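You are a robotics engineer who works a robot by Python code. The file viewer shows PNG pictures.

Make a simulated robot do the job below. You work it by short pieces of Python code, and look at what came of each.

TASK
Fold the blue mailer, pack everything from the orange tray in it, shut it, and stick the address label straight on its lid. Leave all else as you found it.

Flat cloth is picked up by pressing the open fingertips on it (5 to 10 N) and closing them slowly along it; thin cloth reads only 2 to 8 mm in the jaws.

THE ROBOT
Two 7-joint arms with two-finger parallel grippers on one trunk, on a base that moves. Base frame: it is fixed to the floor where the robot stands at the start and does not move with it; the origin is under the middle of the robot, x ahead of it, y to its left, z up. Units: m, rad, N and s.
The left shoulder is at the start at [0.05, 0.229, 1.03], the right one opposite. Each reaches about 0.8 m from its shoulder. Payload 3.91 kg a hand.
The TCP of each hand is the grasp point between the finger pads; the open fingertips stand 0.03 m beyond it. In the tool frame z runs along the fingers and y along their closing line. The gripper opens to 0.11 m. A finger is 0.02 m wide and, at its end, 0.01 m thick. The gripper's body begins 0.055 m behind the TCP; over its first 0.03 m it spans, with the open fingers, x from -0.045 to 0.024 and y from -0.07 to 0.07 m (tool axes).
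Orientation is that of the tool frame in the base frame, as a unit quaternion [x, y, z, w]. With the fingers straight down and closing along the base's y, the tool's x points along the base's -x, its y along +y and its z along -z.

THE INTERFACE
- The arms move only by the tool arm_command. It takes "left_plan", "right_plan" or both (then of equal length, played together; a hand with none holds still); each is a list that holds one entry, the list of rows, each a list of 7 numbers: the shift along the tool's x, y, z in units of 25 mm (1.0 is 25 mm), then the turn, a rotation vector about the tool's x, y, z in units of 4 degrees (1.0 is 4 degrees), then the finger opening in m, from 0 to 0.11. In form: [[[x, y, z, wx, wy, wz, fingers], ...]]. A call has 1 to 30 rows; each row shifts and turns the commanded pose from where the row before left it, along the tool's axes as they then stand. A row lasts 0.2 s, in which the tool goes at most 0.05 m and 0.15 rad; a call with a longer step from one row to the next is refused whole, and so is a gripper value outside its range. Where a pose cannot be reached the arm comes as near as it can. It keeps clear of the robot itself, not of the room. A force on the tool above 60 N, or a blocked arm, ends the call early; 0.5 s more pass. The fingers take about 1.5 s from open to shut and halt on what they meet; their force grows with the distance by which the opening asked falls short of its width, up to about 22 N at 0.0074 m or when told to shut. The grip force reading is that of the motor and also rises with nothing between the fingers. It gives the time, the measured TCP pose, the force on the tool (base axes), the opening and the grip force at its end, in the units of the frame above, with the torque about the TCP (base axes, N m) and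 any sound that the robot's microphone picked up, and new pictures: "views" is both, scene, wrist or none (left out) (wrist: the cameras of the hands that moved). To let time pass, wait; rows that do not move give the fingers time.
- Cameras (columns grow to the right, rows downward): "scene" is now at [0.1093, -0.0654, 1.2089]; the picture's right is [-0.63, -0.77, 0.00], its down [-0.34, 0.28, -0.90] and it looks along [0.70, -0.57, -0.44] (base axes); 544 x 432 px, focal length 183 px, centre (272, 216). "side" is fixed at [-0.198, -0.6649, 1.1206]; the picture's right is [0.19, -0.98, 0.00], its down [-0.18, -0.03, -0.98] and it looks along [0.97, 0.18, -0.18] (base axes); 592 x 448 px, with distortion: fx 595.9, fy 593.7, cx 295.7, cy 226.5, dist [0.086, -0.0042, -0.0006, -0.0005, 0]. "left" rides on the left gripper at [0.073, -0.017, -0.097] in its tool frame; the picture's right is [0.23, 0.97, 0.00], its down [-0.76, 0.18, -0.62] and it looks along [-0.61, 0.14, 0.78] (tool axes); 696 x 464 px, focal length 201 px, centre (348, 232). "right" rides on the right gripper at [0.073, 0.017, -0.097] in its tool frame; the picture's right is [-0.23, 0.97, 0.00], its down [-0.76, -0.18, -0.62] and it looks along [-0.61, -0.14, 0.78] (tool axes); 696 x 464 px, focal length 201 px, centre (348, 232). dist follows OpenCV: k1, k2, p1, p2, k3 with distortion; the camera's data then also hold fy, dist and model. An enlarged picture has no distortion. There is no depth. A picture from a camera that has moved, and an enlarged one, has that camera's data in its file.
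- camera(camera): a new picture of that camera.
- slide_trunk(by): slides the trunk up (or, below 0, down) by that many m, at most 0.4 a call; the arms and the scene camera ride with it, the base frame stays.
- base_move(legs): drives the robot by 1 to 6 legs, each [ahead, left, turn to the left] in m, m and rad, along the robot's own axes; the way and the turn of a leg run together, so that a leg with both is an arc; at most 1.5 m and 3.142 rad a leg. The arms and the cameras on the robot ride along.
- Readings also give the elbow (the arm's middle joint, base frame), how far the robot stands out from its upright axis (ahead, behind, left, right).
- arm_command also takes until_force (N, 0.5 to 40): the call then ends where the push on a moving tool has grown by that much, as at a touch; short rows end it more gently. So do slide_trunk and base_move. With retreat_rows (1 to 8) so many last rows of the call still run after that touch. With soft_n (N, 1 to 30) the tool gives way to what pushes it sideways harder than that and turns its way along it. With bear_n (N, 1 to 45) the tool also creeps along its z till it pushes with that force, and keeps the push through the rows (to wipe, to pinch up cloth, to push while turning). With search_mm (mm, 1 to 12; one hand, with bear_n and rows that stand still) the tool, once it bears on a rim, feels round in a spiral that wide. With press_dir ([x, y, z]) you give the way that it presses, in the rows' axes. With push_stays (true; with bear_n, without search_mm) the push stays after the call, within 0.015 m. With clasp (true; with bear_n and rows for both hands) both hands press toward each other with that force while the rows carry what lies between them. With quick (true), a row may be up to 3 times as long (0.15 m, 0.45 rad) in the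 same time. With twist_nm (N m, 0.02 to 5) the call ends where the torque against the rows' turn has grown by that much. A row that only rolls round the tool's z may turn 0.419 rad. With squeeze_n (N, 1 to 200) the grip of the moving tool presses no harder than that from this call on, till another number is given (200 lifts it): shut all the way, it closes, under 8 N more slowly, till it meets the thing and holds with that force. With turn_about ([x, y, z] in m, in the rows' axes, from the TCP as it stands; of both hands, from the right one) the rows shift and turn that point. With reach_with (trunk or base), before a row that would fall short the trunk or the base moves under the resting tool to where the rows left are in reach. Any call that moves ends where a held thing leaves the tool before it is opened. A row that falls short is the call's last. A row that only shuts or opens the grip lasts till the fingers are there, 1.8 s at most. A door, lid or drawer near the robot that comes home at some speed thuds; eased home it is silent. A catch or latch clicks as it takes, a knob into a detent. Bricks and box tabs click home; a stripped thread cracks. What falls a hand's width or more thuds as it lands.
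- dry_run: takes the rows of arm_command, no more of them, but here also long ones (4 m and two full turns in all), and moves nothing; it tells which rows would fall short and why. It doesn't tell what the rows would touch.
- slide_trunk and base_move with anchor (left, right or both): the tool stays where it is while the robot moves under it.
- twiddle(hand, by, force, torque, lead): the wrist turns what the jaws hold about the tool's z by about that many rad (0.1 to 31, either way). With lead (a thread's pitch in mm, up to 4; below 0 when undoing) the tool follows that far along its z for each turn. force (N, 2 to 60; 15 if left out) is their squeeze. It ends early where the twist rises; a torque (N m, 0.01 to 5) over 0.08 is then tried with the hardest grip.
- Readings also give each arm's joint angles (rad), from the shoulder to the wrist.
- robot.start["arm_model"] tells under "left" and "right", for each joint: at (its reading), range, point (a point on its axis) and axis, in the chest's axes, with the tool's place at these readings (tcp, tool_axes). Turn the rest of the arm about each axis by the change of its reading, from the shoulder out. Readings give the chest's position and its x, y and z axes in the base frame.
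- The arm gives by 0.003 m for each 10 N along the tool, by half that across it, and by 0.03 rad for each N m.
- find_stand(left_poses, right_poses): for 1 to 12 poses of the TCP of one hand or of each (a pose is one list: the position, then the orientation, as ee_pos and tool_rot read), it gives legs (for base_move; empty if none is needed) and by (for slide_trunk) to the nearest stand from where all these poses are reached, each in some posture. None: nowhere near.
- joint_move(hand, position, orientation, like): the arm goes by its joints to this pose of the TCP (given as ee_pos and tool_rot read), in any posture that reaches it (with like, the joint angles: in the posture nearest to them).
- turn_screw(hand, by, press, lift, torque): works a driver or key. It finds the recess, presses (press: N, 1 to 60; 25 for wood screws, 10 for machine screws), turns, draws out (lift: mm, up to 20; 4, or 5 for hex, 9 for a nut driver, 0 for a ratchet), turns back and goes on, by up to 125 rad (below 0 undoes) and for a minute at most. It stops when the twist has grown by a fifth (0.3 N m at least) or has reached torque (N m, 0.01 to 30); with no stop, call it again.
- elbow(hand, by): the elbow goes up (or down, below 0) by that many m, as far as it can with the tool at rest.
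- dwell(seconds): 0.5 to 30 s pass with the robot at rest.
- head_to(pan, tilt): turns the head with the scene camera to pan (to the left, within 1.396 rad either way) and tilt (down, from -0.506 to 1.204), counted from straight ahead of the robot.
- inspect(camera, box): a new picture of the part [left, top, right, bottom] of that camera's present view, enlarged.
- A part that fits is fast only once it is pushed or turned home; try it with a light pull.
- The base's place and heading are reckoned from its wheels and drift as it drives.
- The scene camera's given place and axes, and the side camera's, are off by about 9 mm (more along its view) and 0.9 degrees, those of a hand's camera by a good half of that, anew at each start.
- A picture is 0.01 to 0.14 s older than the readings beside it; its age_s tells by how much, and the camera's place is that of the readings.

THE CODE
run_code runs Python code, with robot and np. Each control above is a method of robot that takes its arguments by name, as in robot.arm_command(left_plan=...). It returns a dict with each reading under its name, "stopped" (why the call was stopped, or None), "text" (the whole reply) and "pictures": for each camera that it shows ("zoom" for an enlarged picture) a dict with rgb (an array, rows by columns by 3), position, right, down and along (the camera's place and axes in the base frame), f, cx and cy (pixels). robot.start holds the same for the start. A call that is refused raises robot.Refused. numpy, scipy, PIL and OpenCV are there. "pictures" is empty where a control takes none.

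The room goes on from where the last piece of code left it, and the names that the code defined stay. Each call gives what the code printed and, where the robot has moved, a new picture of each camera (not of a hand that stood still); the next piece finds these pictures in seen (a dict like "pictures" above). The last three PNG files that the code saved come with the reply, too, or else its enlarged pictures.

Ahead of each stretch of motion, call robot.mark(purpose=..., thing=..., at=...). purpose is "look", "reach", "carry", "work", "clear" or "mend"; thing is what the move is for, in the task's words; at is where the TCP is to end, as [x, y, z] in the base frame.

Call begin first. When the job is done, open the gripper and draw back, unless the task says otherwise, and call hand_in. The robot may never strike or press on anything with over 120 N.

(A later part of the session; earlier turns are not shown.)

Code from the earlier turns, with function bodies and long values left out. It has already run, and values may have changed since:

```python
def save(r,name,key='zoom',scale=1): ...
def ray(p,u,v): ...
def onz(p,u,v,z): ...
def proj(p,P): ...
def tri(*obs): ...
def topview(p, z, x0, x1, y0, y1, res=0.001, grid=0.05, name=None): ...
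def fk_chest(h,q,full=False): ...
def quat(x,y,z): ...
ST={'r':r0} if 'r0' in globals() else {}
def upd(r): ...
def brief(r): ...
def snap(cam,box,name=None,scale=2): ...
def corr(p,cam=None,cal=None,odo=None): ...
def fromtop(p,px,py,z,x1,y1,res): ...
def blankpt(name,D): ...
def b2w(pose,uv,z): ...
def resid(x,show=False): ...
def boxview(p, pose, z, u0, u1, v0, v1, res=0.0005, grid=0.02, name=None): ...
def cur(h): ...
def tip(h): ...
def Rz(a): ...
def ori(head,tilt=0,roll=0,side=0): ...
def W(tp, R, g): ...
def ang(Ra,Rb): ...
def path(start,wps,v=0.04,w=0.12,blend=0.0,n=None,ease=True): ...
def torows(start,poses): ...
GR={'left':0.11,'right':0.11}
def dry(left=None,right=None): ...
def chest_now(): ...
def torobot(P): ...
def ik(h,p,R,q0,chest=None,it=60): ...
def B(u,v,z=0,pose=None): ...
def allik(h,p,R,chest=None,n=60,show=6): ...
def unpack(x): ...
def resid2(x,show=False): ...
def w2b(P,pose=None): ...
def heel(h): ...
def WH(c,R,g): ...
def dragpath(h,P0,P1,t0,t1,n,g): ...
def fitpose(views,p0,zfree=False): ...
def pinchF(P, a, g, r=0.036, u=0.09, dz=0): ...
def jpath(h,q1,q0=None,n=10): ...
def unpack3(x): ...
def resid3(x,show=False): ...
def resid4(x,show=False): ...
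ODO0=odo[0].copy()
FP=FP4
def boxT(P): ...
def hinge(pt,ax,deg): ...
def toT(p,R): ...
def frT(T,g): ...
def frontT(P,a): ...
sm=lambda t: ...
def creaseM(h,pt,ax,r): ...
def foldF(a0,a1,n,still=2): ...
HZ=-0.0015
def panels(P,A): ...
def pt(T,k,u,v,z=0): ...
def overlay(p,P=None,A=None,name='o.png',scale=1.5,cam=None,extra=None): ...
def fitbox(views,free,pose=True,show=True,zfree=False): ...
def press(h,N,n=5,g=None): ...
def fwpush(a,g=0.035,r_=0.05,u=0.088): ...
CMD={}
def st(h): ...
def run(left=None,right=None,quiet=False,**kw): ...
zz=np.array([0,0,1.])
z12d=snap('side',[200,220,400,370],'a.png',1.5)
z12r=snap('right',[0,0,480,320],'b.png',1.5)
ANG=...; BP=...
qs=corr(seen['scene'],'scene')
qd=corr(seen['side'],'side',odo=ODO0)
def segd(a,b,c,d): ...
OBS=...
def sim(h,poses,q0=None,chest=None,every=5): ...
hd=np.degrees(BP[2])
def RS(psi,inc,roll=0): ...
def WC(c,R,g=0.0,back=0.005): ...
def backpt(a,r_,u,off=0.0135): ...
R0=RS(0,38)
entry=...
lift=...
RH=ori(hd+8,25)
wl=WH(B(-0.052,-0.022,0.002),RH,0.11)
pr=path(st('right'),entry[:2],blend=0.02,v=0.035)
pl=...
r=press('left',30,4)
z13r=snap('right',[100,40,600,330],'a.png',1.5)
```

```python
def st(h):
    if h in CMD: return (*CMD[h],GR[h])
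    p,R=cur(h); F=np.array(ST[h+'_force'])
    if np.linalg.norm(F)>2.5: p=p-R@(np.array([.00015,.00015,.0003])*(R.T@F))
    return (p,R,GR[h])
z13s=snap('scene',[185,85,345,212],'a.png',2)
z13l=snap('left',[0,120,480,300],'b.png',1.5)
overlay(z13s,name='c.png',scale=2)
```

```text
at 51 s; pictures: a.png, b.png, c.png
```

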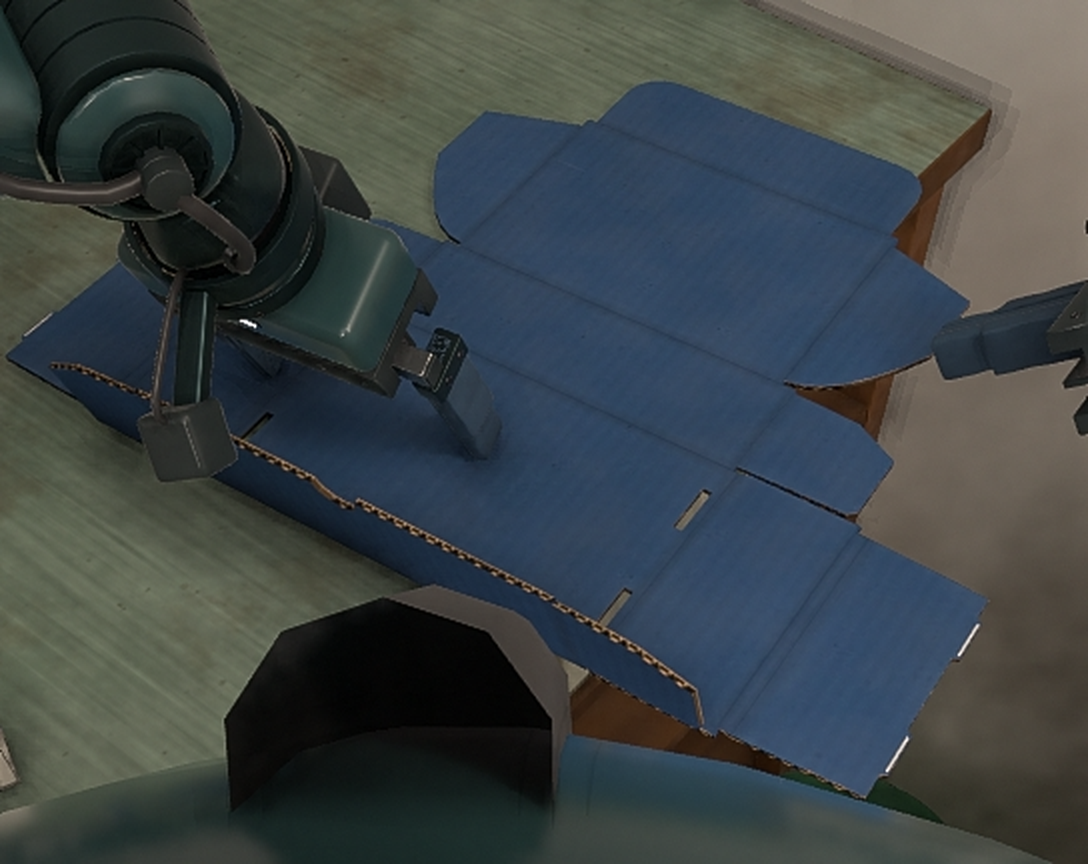

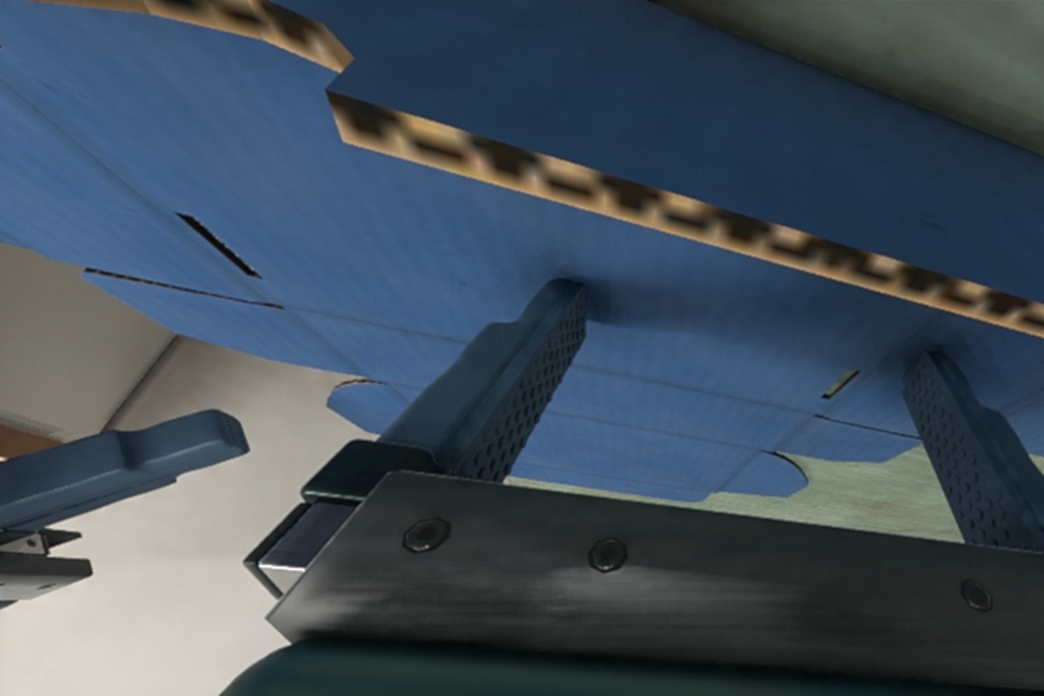

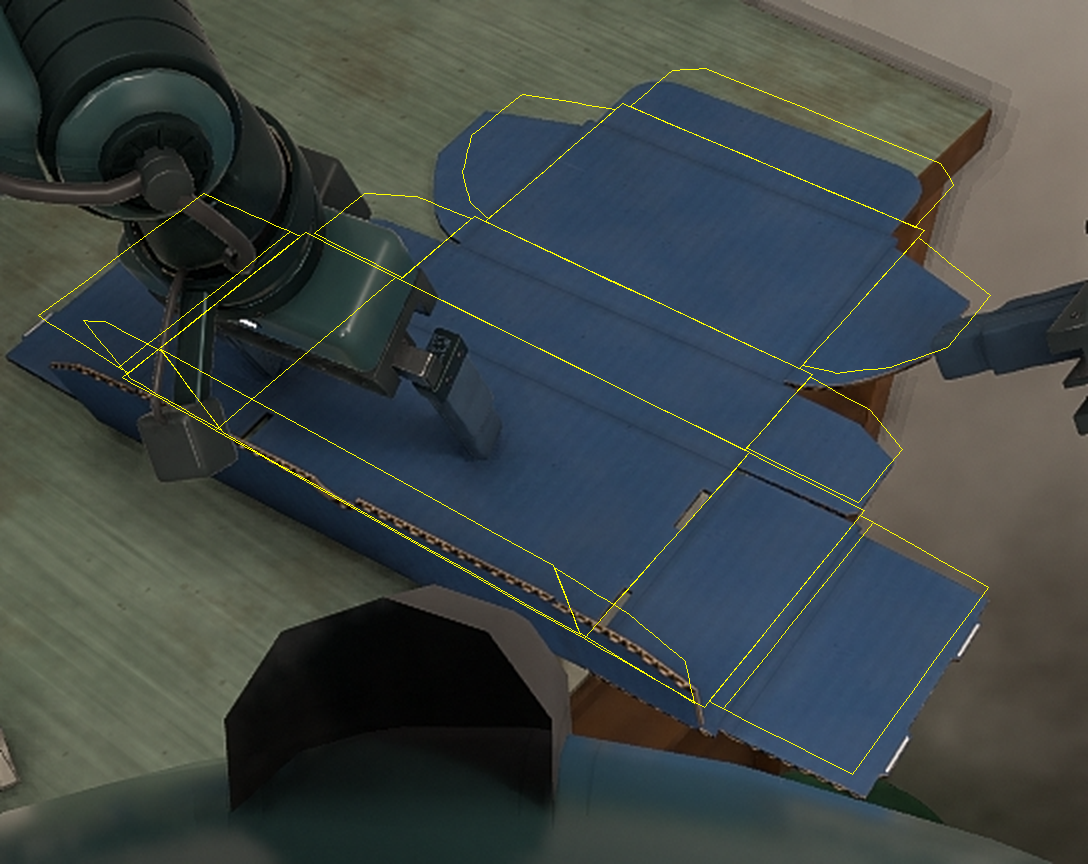

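```python
BP,ANG=fitbox([(z13s,2,[('slotRB',(692,510)),('cornRB',(738,469)),('innerLF',(6,355)),('innerRF',(864,796)),('innerRB',(988,601)),(('eBR',.167,.112),(893,462)),(('dR',.1513,.235),(969,303)),(('dL',-.1513,.235),(486,111)),(('F',.106,-.13),(596,622))]),
 (z13l,1.5,[('slotRB',(222,248)),('slotLB',(841,384)),('cornRB',(282,307)),('cornLB',(816,416))]),
 (z13r,1.5,[('slotRB',(822,265)),('cornRB',(738,281)),(('dR',.1513,.235),(309,349))])],['F'])
hd=np.degrees(BP[2]); print(w2b(heel('left')),w2b(tip('right')))
overlay(z13s,name='c.png',scale=2)
```

```text
pose [ 0.646  -0.5197 -1.4774] -84.7 dz -0.0 {'F': np.float64(65.4)} res mm [ -0.1   0.4  -1.5   0.2  -0.4   1.8  -0.    0.5  -0.4  -0.4  -0.5   0.6   0.7   0.3   0.1   1.7 -21.   -0.7  -0.7   0.   -0.2   0.3  -1.4   0.5   0.2  -0.2
  -3.3   1.6  -3.3   1.9  -2.3   0.9]
[-0.0583  0.0061 -0.0004] [0.1657 0.1611 0.0275]
at 51 s; pictures: c.png
```

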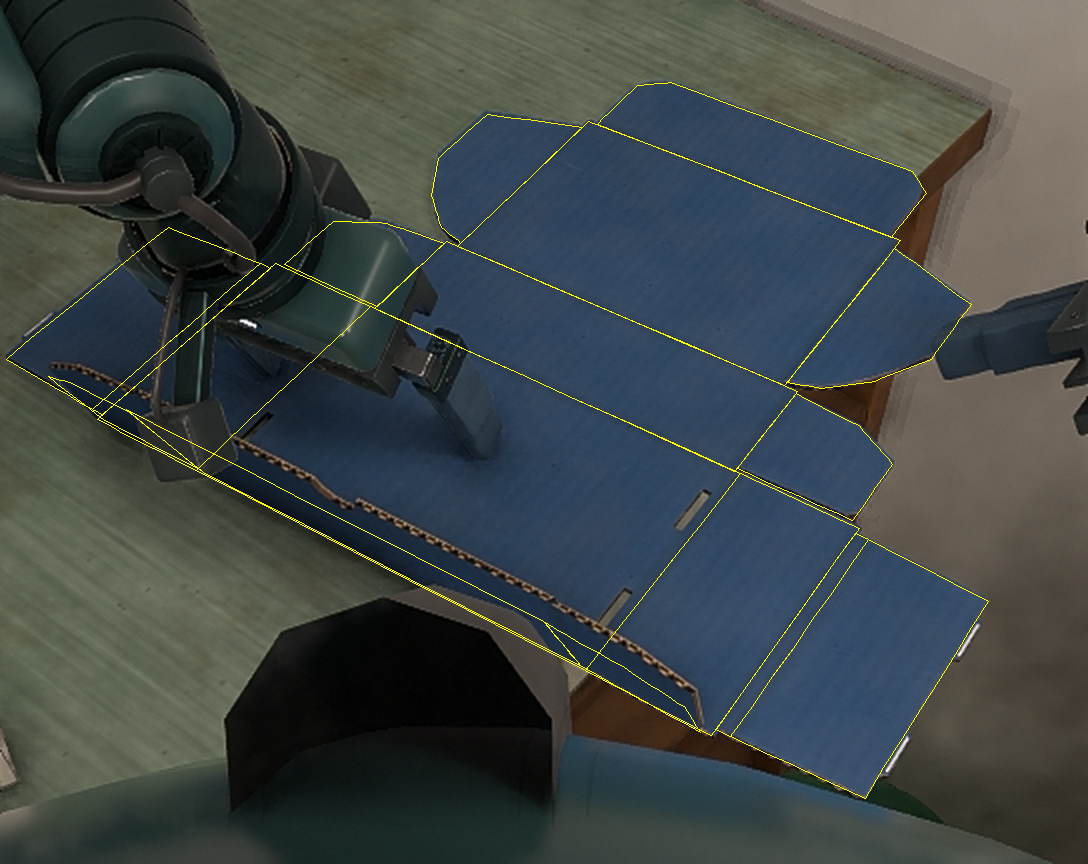

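```python
ANG['F']=74
R0=RS(0,38)
entry=[WC(B(0.153,0.152,-0.004),R0),WC(B(0.108,0.152,-0.041),R0)]
lift=[WC(backpt(a,r_,u),RS(ps,38)) for a,r_,u,ps in((0,.084,.098,0),(15,.084,.09,0),(30,.083,.088,0),(45,.08,.086,3))]
pr=path(st('right'),entry+lift,v=0.016,blend=0.005)
robot.mark(purpose='work',thing='back wall of the blue mailer: fold it up',at=list(pr[-1][0]))
r=run(right=pr+[pr[-1]]*2)
z=snap('scene',[185,45,365,188],'a.png',2)
```

```text
t=53.6 stopped=None
 l p=[0.7063, -0.5198, 0.8337] tip=[ 0.7086 -0.5332  0.807 ] z=[ 0.08 -0.45 -0.89] F=[8.3, -1.4, 29.8] T=[-0.38, 0.77, 0.55] w=0.1089 g=0.0 el=[0.7768, -0.157, 1.0842]
 r p=[0.5513, -0.6644, 0.8552] tip=[ 0.5745 -0.6609  0.8365] z=[ 0.77  0.12 -0.62] F=[-5.3, 0.1, -10.3] T=[-0.22, -0.05, -0.01] w=0.0001 g=17.5 el=[0.1283, -0.6154, 1.0682]
 left_mean force: [6.88, -1.44, 29.91]
 left_still pressing with: 30
 right_mean force: [-4.9, 0.67, -10.94]
 right joints allow a turn about the tool's z of: [4.189, -2.269]
 stops so far: 1
   right rows 15 err [-0.0021 -0.0003 -0.0077] 0.01
at 54 s; pictures: scene, right, left, side, a.png
```

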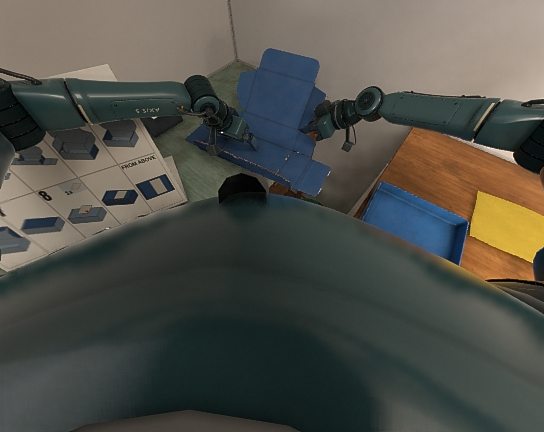

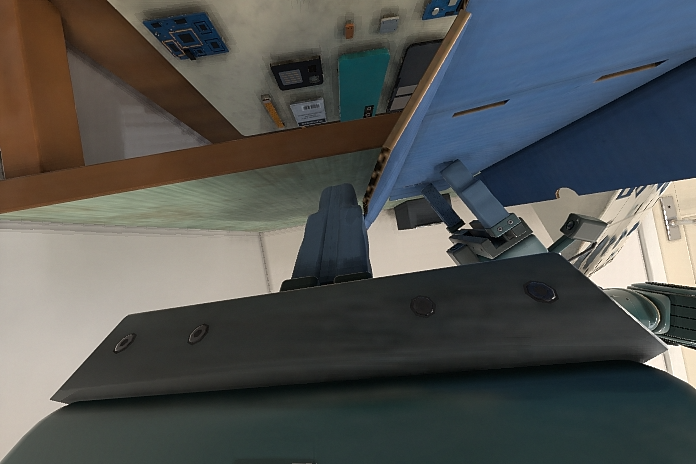

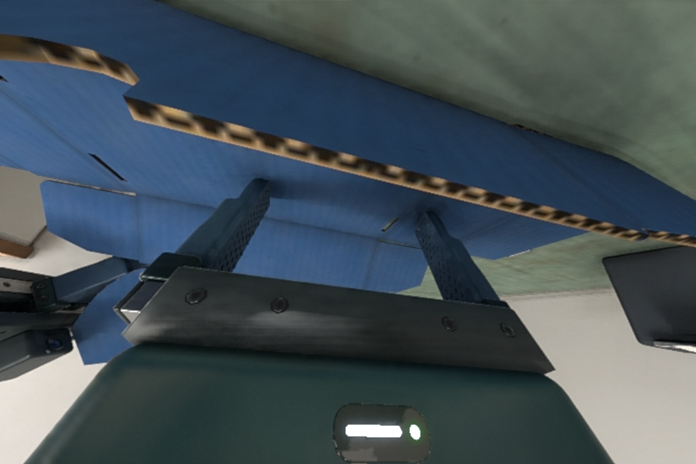

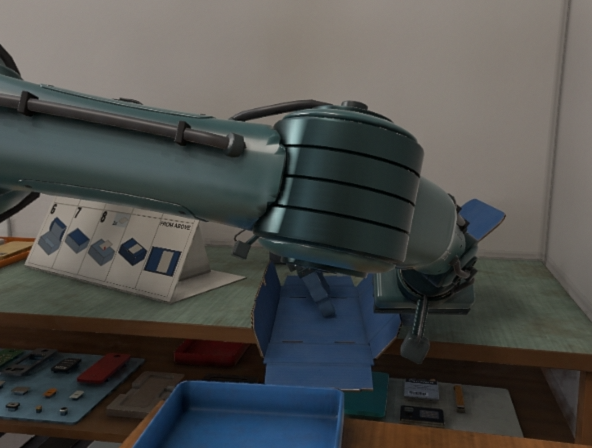

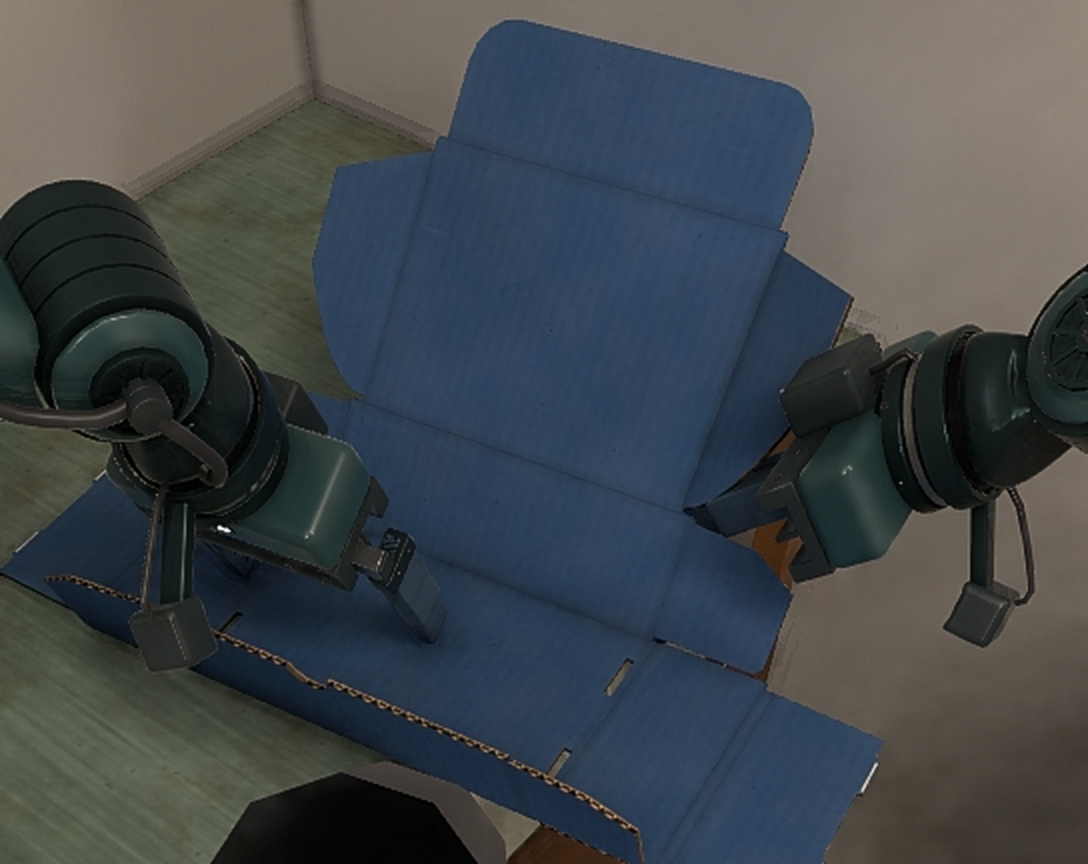

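```python
z14s=z
z14r=snap('right',[250,0,550,260],'a.png',1.4)
z14l=snap('left',[0,140,300,380],'b.png',1.4)
ANG.update(B=50)
BP,ANG=fitbox([(z14s,2,[('slotRB',(619,677)),('cornRB',(655,639)),('innerRB',(883,743)),(('eBR',.167,.112),(792,591)),(('dR',.1513,.235),(851,298)),(('dL',-.1513,.235),(337,167)),(('L',-.0985,.261),(438,137)),(('L',.0985,.261),(787,233)),(('L',.0985,.131),(683,512)),(('L',-.0985,.131),(361,401))])],['B','L','dR','eBR'],zfree=True)
print(w2b(tip('right')),w2b(heel('left')))
```

```text
pose [ 0.6486 -0.5261 -1.4052] -80.5 dz 0.0032 {'B': np.float64(45.9), 'L': np.float64(-3.6), 'dR': np.float64(30.2), 'eBR': np.float64(3.7)} res mm [ 0.3 -0.5 -0.8 -0.6  0.2 -2.  -0.8  1.9  0.2 -0.2 -0.2 -0.  -0.6 -0.4  1.6  2.2  0.5  1.   0.1 -0.2]
[0.0953 0.1207 0.0346] [-0.0577  0.008   0.0005]
at 54 s; pictures: a.png, b.png
```

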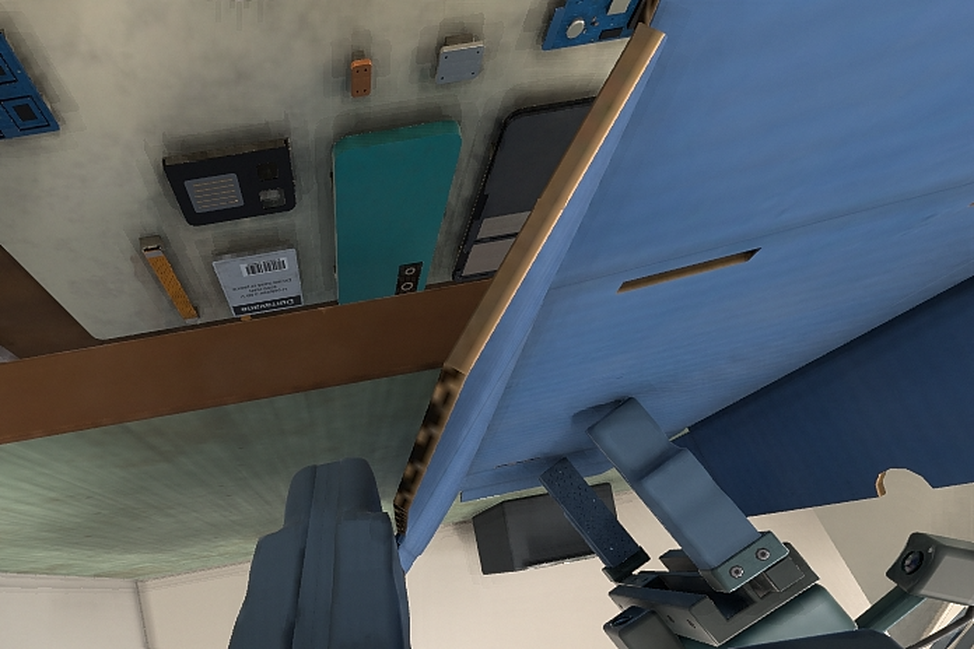

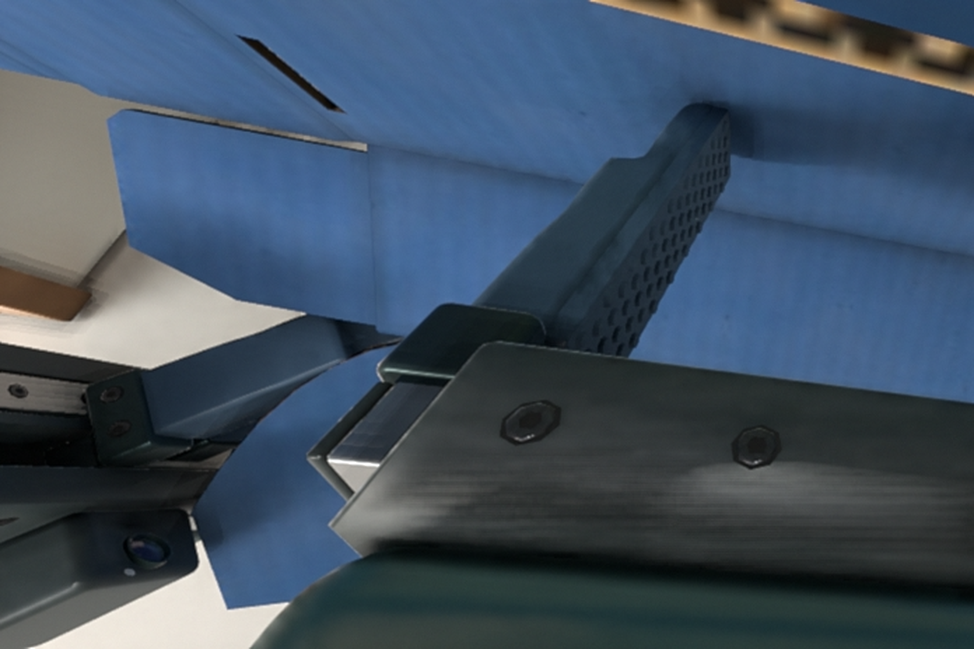

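```python
hd=np.degrees(BP[2])
wps=[WC(backpt(a,r_,u),RS(ps,inc)) for a,r_,u,ps,inc in((45,.053,.09,18,30),(55,.052,.087,26,29),(72,.052,.084,25,31),(92,.052,.08,22,34))]
pr=path(st('right'),wps,v=0.012,w=0.1)
sim('right',pr); 
robot.mark(purpose='work',thing='back wall of the blue mailer: fold it up',at=list(pr[-1][0]))
r=run(right=pr+[pr[-1]]*2)
z=snap('scene',[185,25,385,184],'a.png',2)
```

```text
0 e0.000 [ 1.35  0.71 -1.68  1.39  2.13 -0.51 -0.85] el [ 0.13 -0.61  1.06] wr [ 0.41 -0.69  0.97]
5 e0.000 [ 1.13  0.49 -1.28  0.91  2.31 -1.11 -1.52] el [ 0.18 -0.59  1.  ] wr [ 0.43 -0.76  0.94]
9 e0.000 [ 1.16  0.59 -1.32  1.22  2.14 -0.94 -1.22] el [ 0.15 -0.6   1.01] wr [ 0.43 -0.71  0.97]
{'tray': (np.float64(0.078), 'fore', 4), 'cab': (np.float64(0.088), 'fore', 4)}
t=56.1 stopped=None
 l p=[0.7096, -0.5175, 0.8338] tip=[ 0.7123 -0.5306  0.8069] z=[ 0.09 -0.44 -0.9 ] F=[12.3, 3.5, 28.7] T=[-0.18, 0.53, 0.33] w=0.1077 g=0.0 el=[0.7754, -0.1549, 1.0814]
 r p=[0.5562, -0.6387, 0.8655] tip=[ 0.5778 -0.6264  0.8488] z=[ 0.72  0.41 -0.56] F=[-19.2, -11.2, -2.0] T=[-0.36, -0.26, -0.34] w=0.0001 g=17.5 el=[0.1465, -0.6089, 1.0306]
 left_mean force: [12.13, 3.72, 29.57]
 left_still pressing with: 30
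 right_mean force: [-18.8, -12.21, -1.85]
 right joints allow a turn about the tool's z of: [4.538, -1.745]
 stops so far: 1
   right rows 12 err [-0.009  -0.01   -0.0014] 0.028
at 56 s; pictures: scene, right, side, a.png
```

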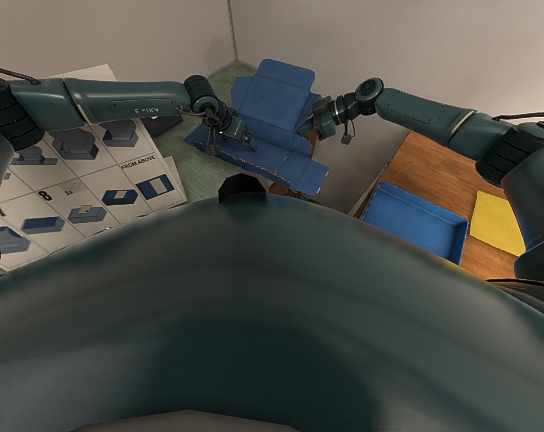

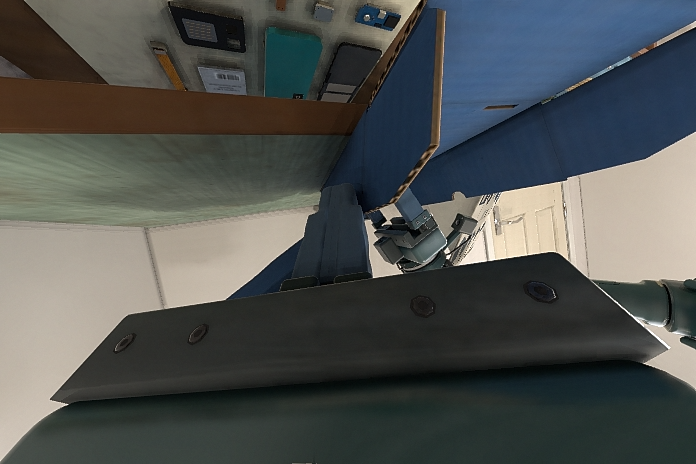

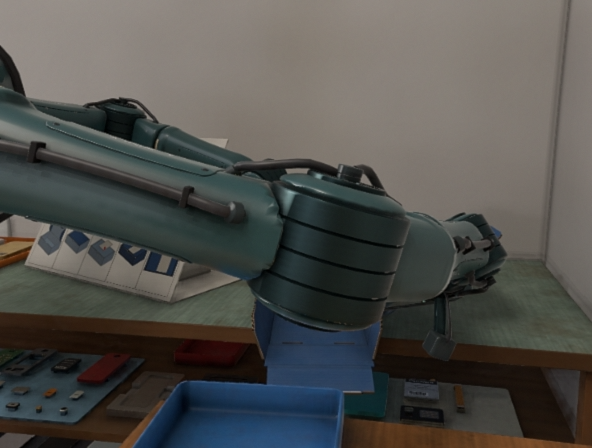

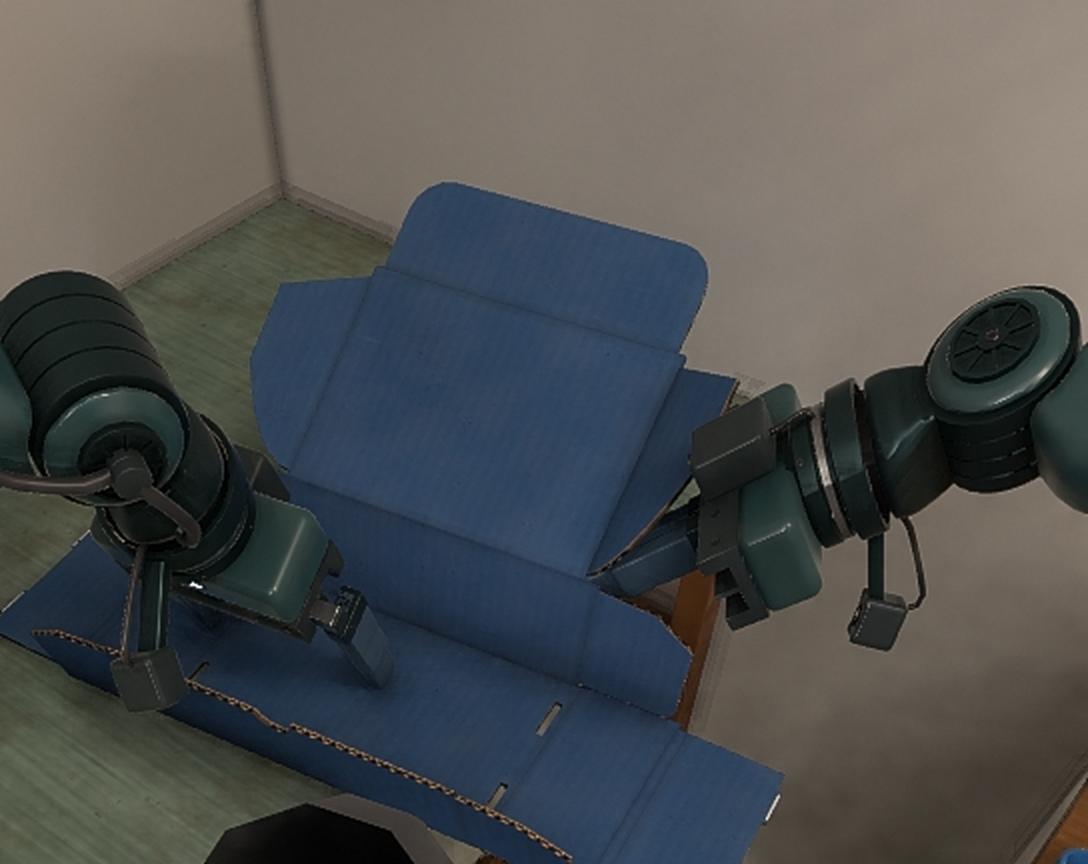

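```python
z15s=z
ANG.update(B=65,L=-30)
BP,ANG=fitbox([(z15s,2,[('slotRB',(549,719)),('cornRB',(579,685)),('innerRB',(784,773)),('innerLF',(-3,636)),(('eBR',.167,.112),(693,655)),(('dR',.1513,.235),(735,379)),(('dL',-.1513,.235),(280,284)),(('L',-.0985,.261),(375,267)),(('L',.0985,.261),(686,355)),(('L',.0985,.131),(587,577)),(('L',-.0985,.131),(289,473))])],['B','L','dR','eBR'])
print(w2b(tip('right')),w2b(heel('left')), w2b(CMD['right'][0]+0.03*CMD['right'][1][:,2]))
z15r=snap('right',[220,0,520,300],'a.png',1.4)
z15l=snap('left',[0,140,300,380],'b.png',1.4)
z15z=snap('scene',[285,100,335,140],'c.png',2)
```

```text
pose [ 0.6518 -0.5228 -1.3928] -79.8 dz 1.6708 {'B': np.float64(75.0), 'L': np.float64(-47.1), 'dR': np.float64(40.0), 'eBR': np.float64(1.4)} res mm [-0.   0.1  0.  -0.2  0.7  0.2 -7.2 -2.3 -0.7 -0.6  1.2 -0.9  0.9  1.6 -0.4 -0.5  0.3 -0.2  0.6  0.6 -1.4  1.3]
[0.0912 0.0889 0.0468] [-0.058   0.0094  0.0005] [0.0809 0.0799 0.0481]
at 56 s; pictures: a.png, b.png, c.png
```

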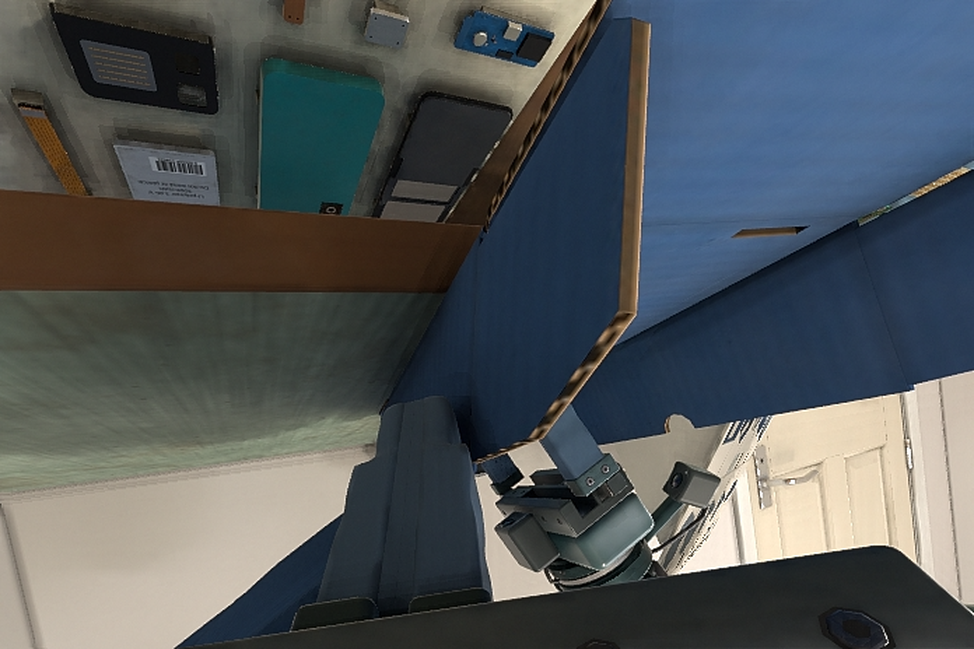

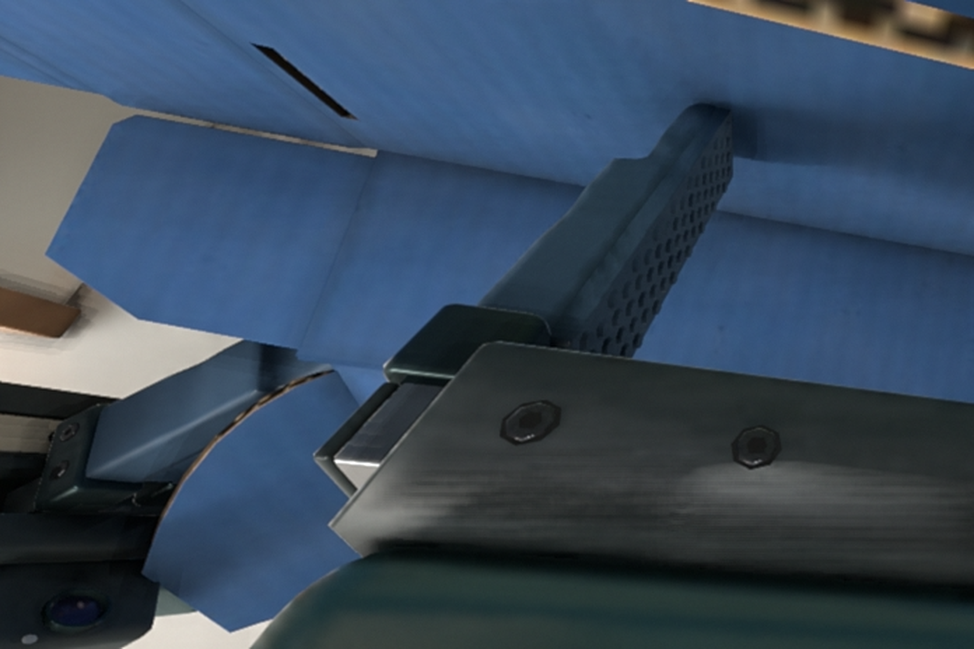

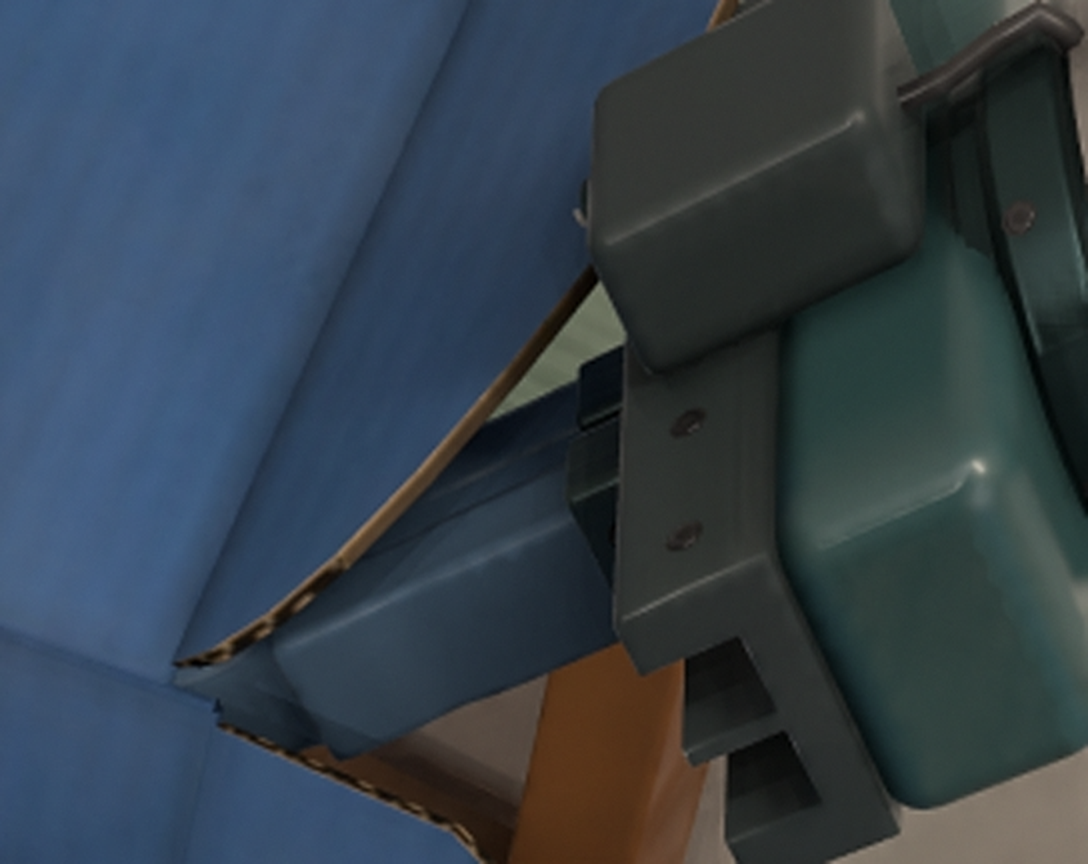

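```python
hd=np.degrees(BP[2]); uu=B(1,0)-B(0,0); vv=B(0,1)-B(0,0)
wps=[WC(B(0.104,0.094,0.047),RS(21,31)),WC(backpt(74,.042,0.101),RS(22,18))]
pr=path(st('right'),wps,v=0.008,w=0.08)
sim('right',pr)
robot.mark(purpose='mend',thing='dust flap caught on the gripper',at=list(pr[-1][0]))
r=run(right=pr+[pr[-1]]*2)
z=snap('scene',[185,25,385,184],'a.png',2)
```

```text
0 e0.000 [ 1.24  0.61 -1.46  1.22  2.29 -0.88 -1.29] el [ 0.15 -0.61  1.03] wr [ 0.43 -0.71  0.97]
5 e0.000 [ 1.    0.58 -1.17  1.07  2.38 -1.02 -1.56] el [ 0.15 -0.59  0.97] wr [ 0.4  -0.74  0.91]
6 e0.000 [ 0.96  0.56 -1.11  1.04  2.39 -1.05 -1.59] el [ 0.15 -0.58  0.96] wr [ 0.4  -0.74  0.9 ]
{'tray': (np.float64(0.046), 'fore', 6), 'cab': (np.float64(0.05), 'fore', 6)}
t=58.0 stopped=None
 l p=[0.7072, -0.517, 0.8334] tip=[ 0.7095 -0.5301  0.8065] z=[ 0.08 -0.44 -0.9 ] F=[7.7, 2.8, 29.3] T=[-0.11, 0.45, -0.16] w=0.1077 g=0.1 el=[0.7745, -0.1553, 1.0788]
 r p=[0.5493, -0.6491, 0.8473] tip=[ 0.5736 -0.6341  0.8382] z=[ 0.81  0.5  -0.3 ] F=[-1.1, -5.1, 2.4] T=[0.03, -0.12, -0.19] w=0.0001 g=17.2 el=[0.1476, -0.5882, 0.9703]
 left_mean force: [7.36, 4.34, 30.43]
 left_still pressing with: 30
 right_mean force: [-1.06, -5.79, 2.48]
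 right joints allow a turn about the tool's z of: [4.712, -1.396]
 stops so far: 1
   right rows 9 err [ 0.0006 -0.0047  0.0025] 0.011
at 58 s; pictures: scene, right, side, a.png
```

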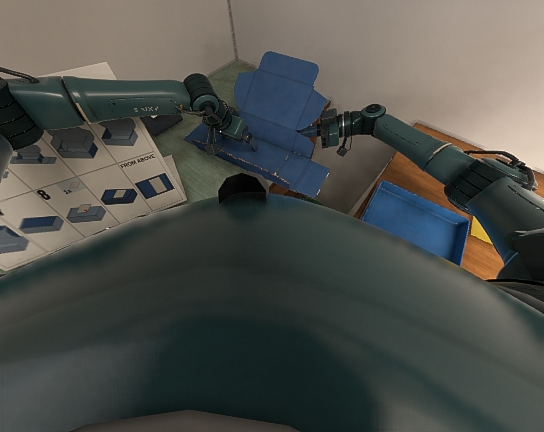

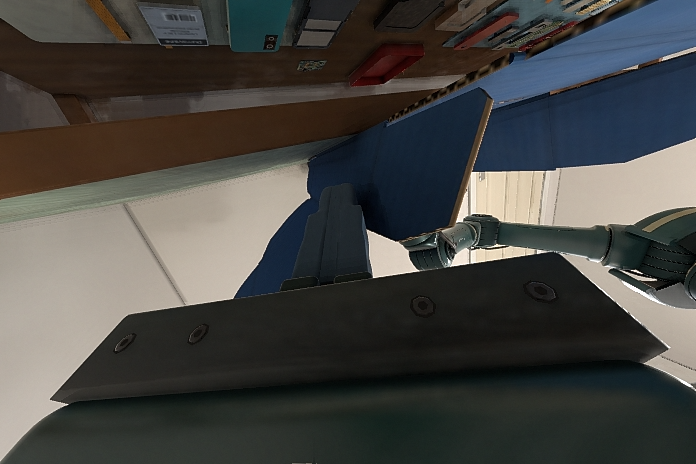

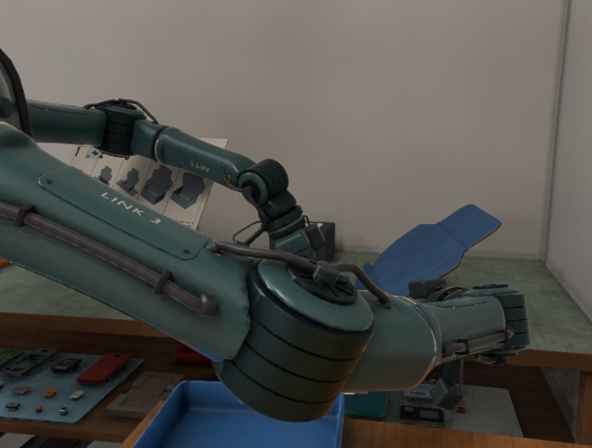

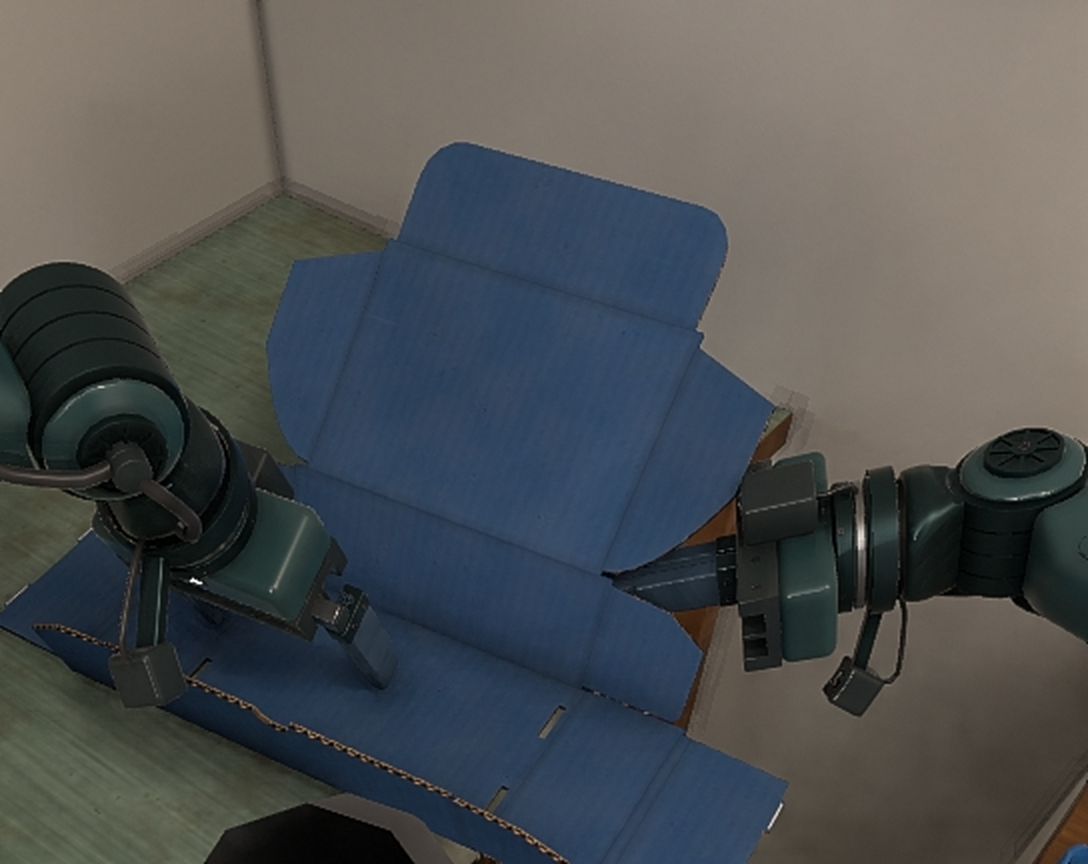

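```python
z16s=z
BP,ANG=fitbox([(z16s,2,[('slotRB',(553,722)),('cornRB',(583,687)),('innerRB',(788,782)),(('eBR',.167,.112),(702,652)),(('dR',.1513,.235),(776,406)),(('dL',-.1513,.235),(294,262)),(('L',-.0985,.261),(388,239)),(('L',.0985,.261),(703,333)),(('L',.0985,.131),(604,573)),(('L',-.0985,.131),(311,467))])],['B','L','dR','eBR'])
print(w2b(tip('right')))
z=snap('left',[0,180,300,420],'b.png',1.4)
z=snap('scene',[290,95,345,139],'c.png',2)
```

```text
pose [ 0.6496 -0.5215 -1.4158] -81.1 dz -0.4074 {'B': np.float64(60.0), 'L': np.float64(-23.3), 'dR': np.float64(4.5), 'eBR': np.float64(3.1)} res mm [-0.8 -0.2  0.   0.3  0.5 -0.7 -0.  -0.1 -0.5  0.1  1.4  0.6  0.  -0.4  1.  -1.1 -0.3  0.7 -1.5  0.6]
[0.0924 0.0995 0.0363]
at 58 s; pictures: b.png, c.png
```

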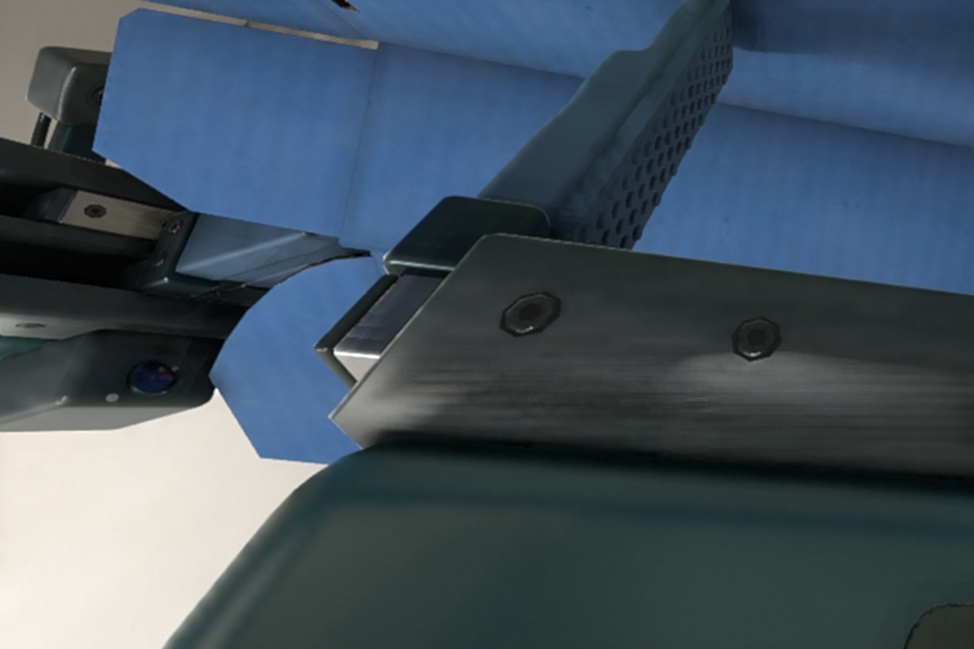

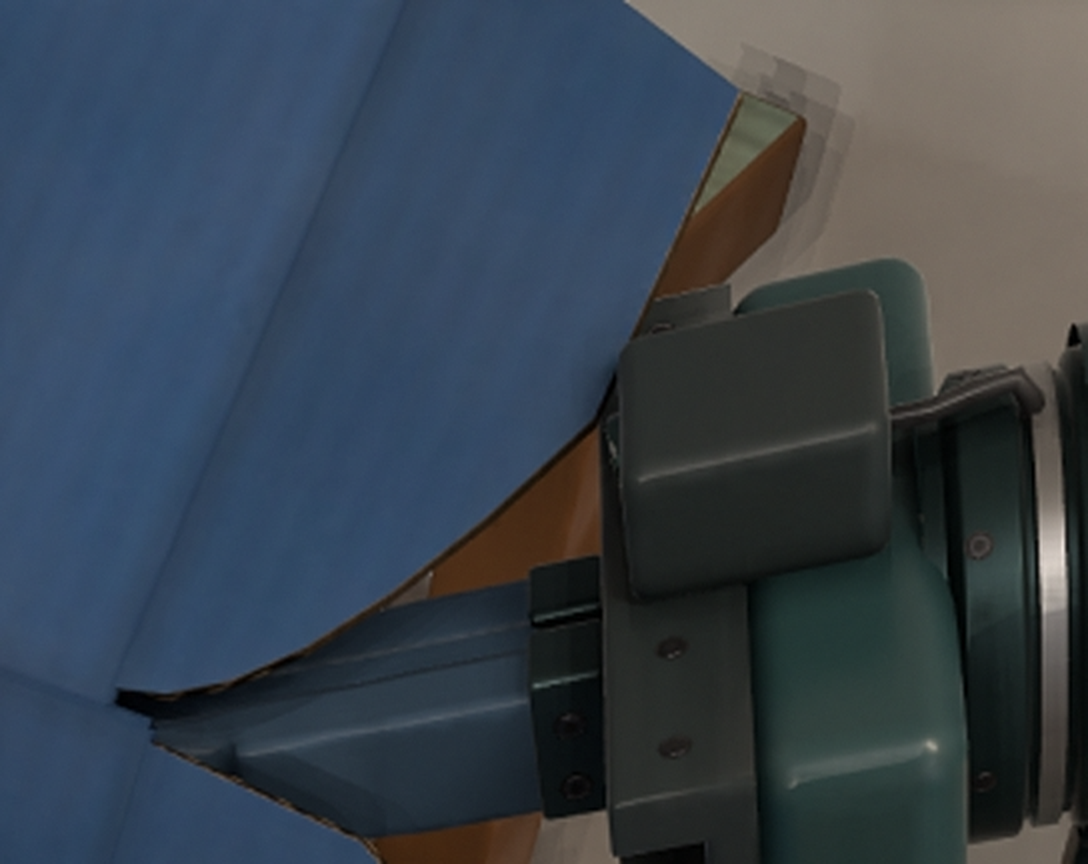

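```python
hd=np.degrees(BP[2]); uu=B(1,0)-B(0,0); vv=B(0,1)-B(0,0)
wps=[WC(backpt(a,r_,u,0.0075),RS(ps,inc)) for a,r_,u,ps,inc in((62,.047,.107,19,12),(80,.048,.107,19,12),(102,.049,.104,19,15))]
pr=path(st('right'),wps,v=0.008,w=0.08)
sim('right',pr)
robot.mark(purpose='work',thing='back wall of the blue mailer: fold it up',at=list(pr[-1][0]))
r=run(right=pr+[pr[-1]]*2)
z=snap('scene',[185,5,405,180],'a.png',2)
```

```text
0 e0.000 [ 0.95  0.59 -1.14  1.07  2.45 -1.02 -1.62] el [ 0.14 -0.58  0.96] wr [ 0.39 -0.74  0.9 ]
5 e0.000 [ 0.81  0.65 -0.98  1.31  2.32 -0.9  -1.49] el [ 0.11 -0.57  0.94] wr [ 0.37 -0.7   0.9 ]
6 e0.000 [ 0.8   0.66 -0.98  1.33  2.3  -0.89 -1.47] el [ 0.11 -0.57  0.94] wr [ 0.37 -0.7   0.91]
{'tray': (np.float64(0.029), 'fore', 6), 'cab': (np.float64(0.027), 'fore', 2)}
t=60.0 stopped=None
 l p=[0.7054, -0.5176, 0.8341] tip=[ 0.7077 -0.5307  0.8072] z=[ 0.08 -0.44 -0.9 ] F=[5.9, 4.0, 29.3] T=[-0.13, 0.47, -0.38] w=0.1078 g=0.1 el=[0.7745, -0.1553, 1.0788]
 r p=[0.5353, -0.6161, 0.8562] tip=[ 0.561  -0.6028  0.8483] z=[ 0.86  0.44 -0.26] F=[-1.4, -5.9, -2.8] T=[-0.17, 0.08, -0.08] w=0.0001 g=17.5 el=[0.1029, -0.5754, 0.9508]
 left_mean force: [5.73, 4.41, 30.59]
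 left_still pressing with: 30
 right_mean force: [-0.44, -5.95, -3.47]
 right joints allow a turn about the tool's z of: [4.712, -1.571]
 stops so far: 1
   right rows 9 err [-0.0003 -0.0029 -0.0002] 0.01
at 60 s; pictures: scene, right, side, a.png
```

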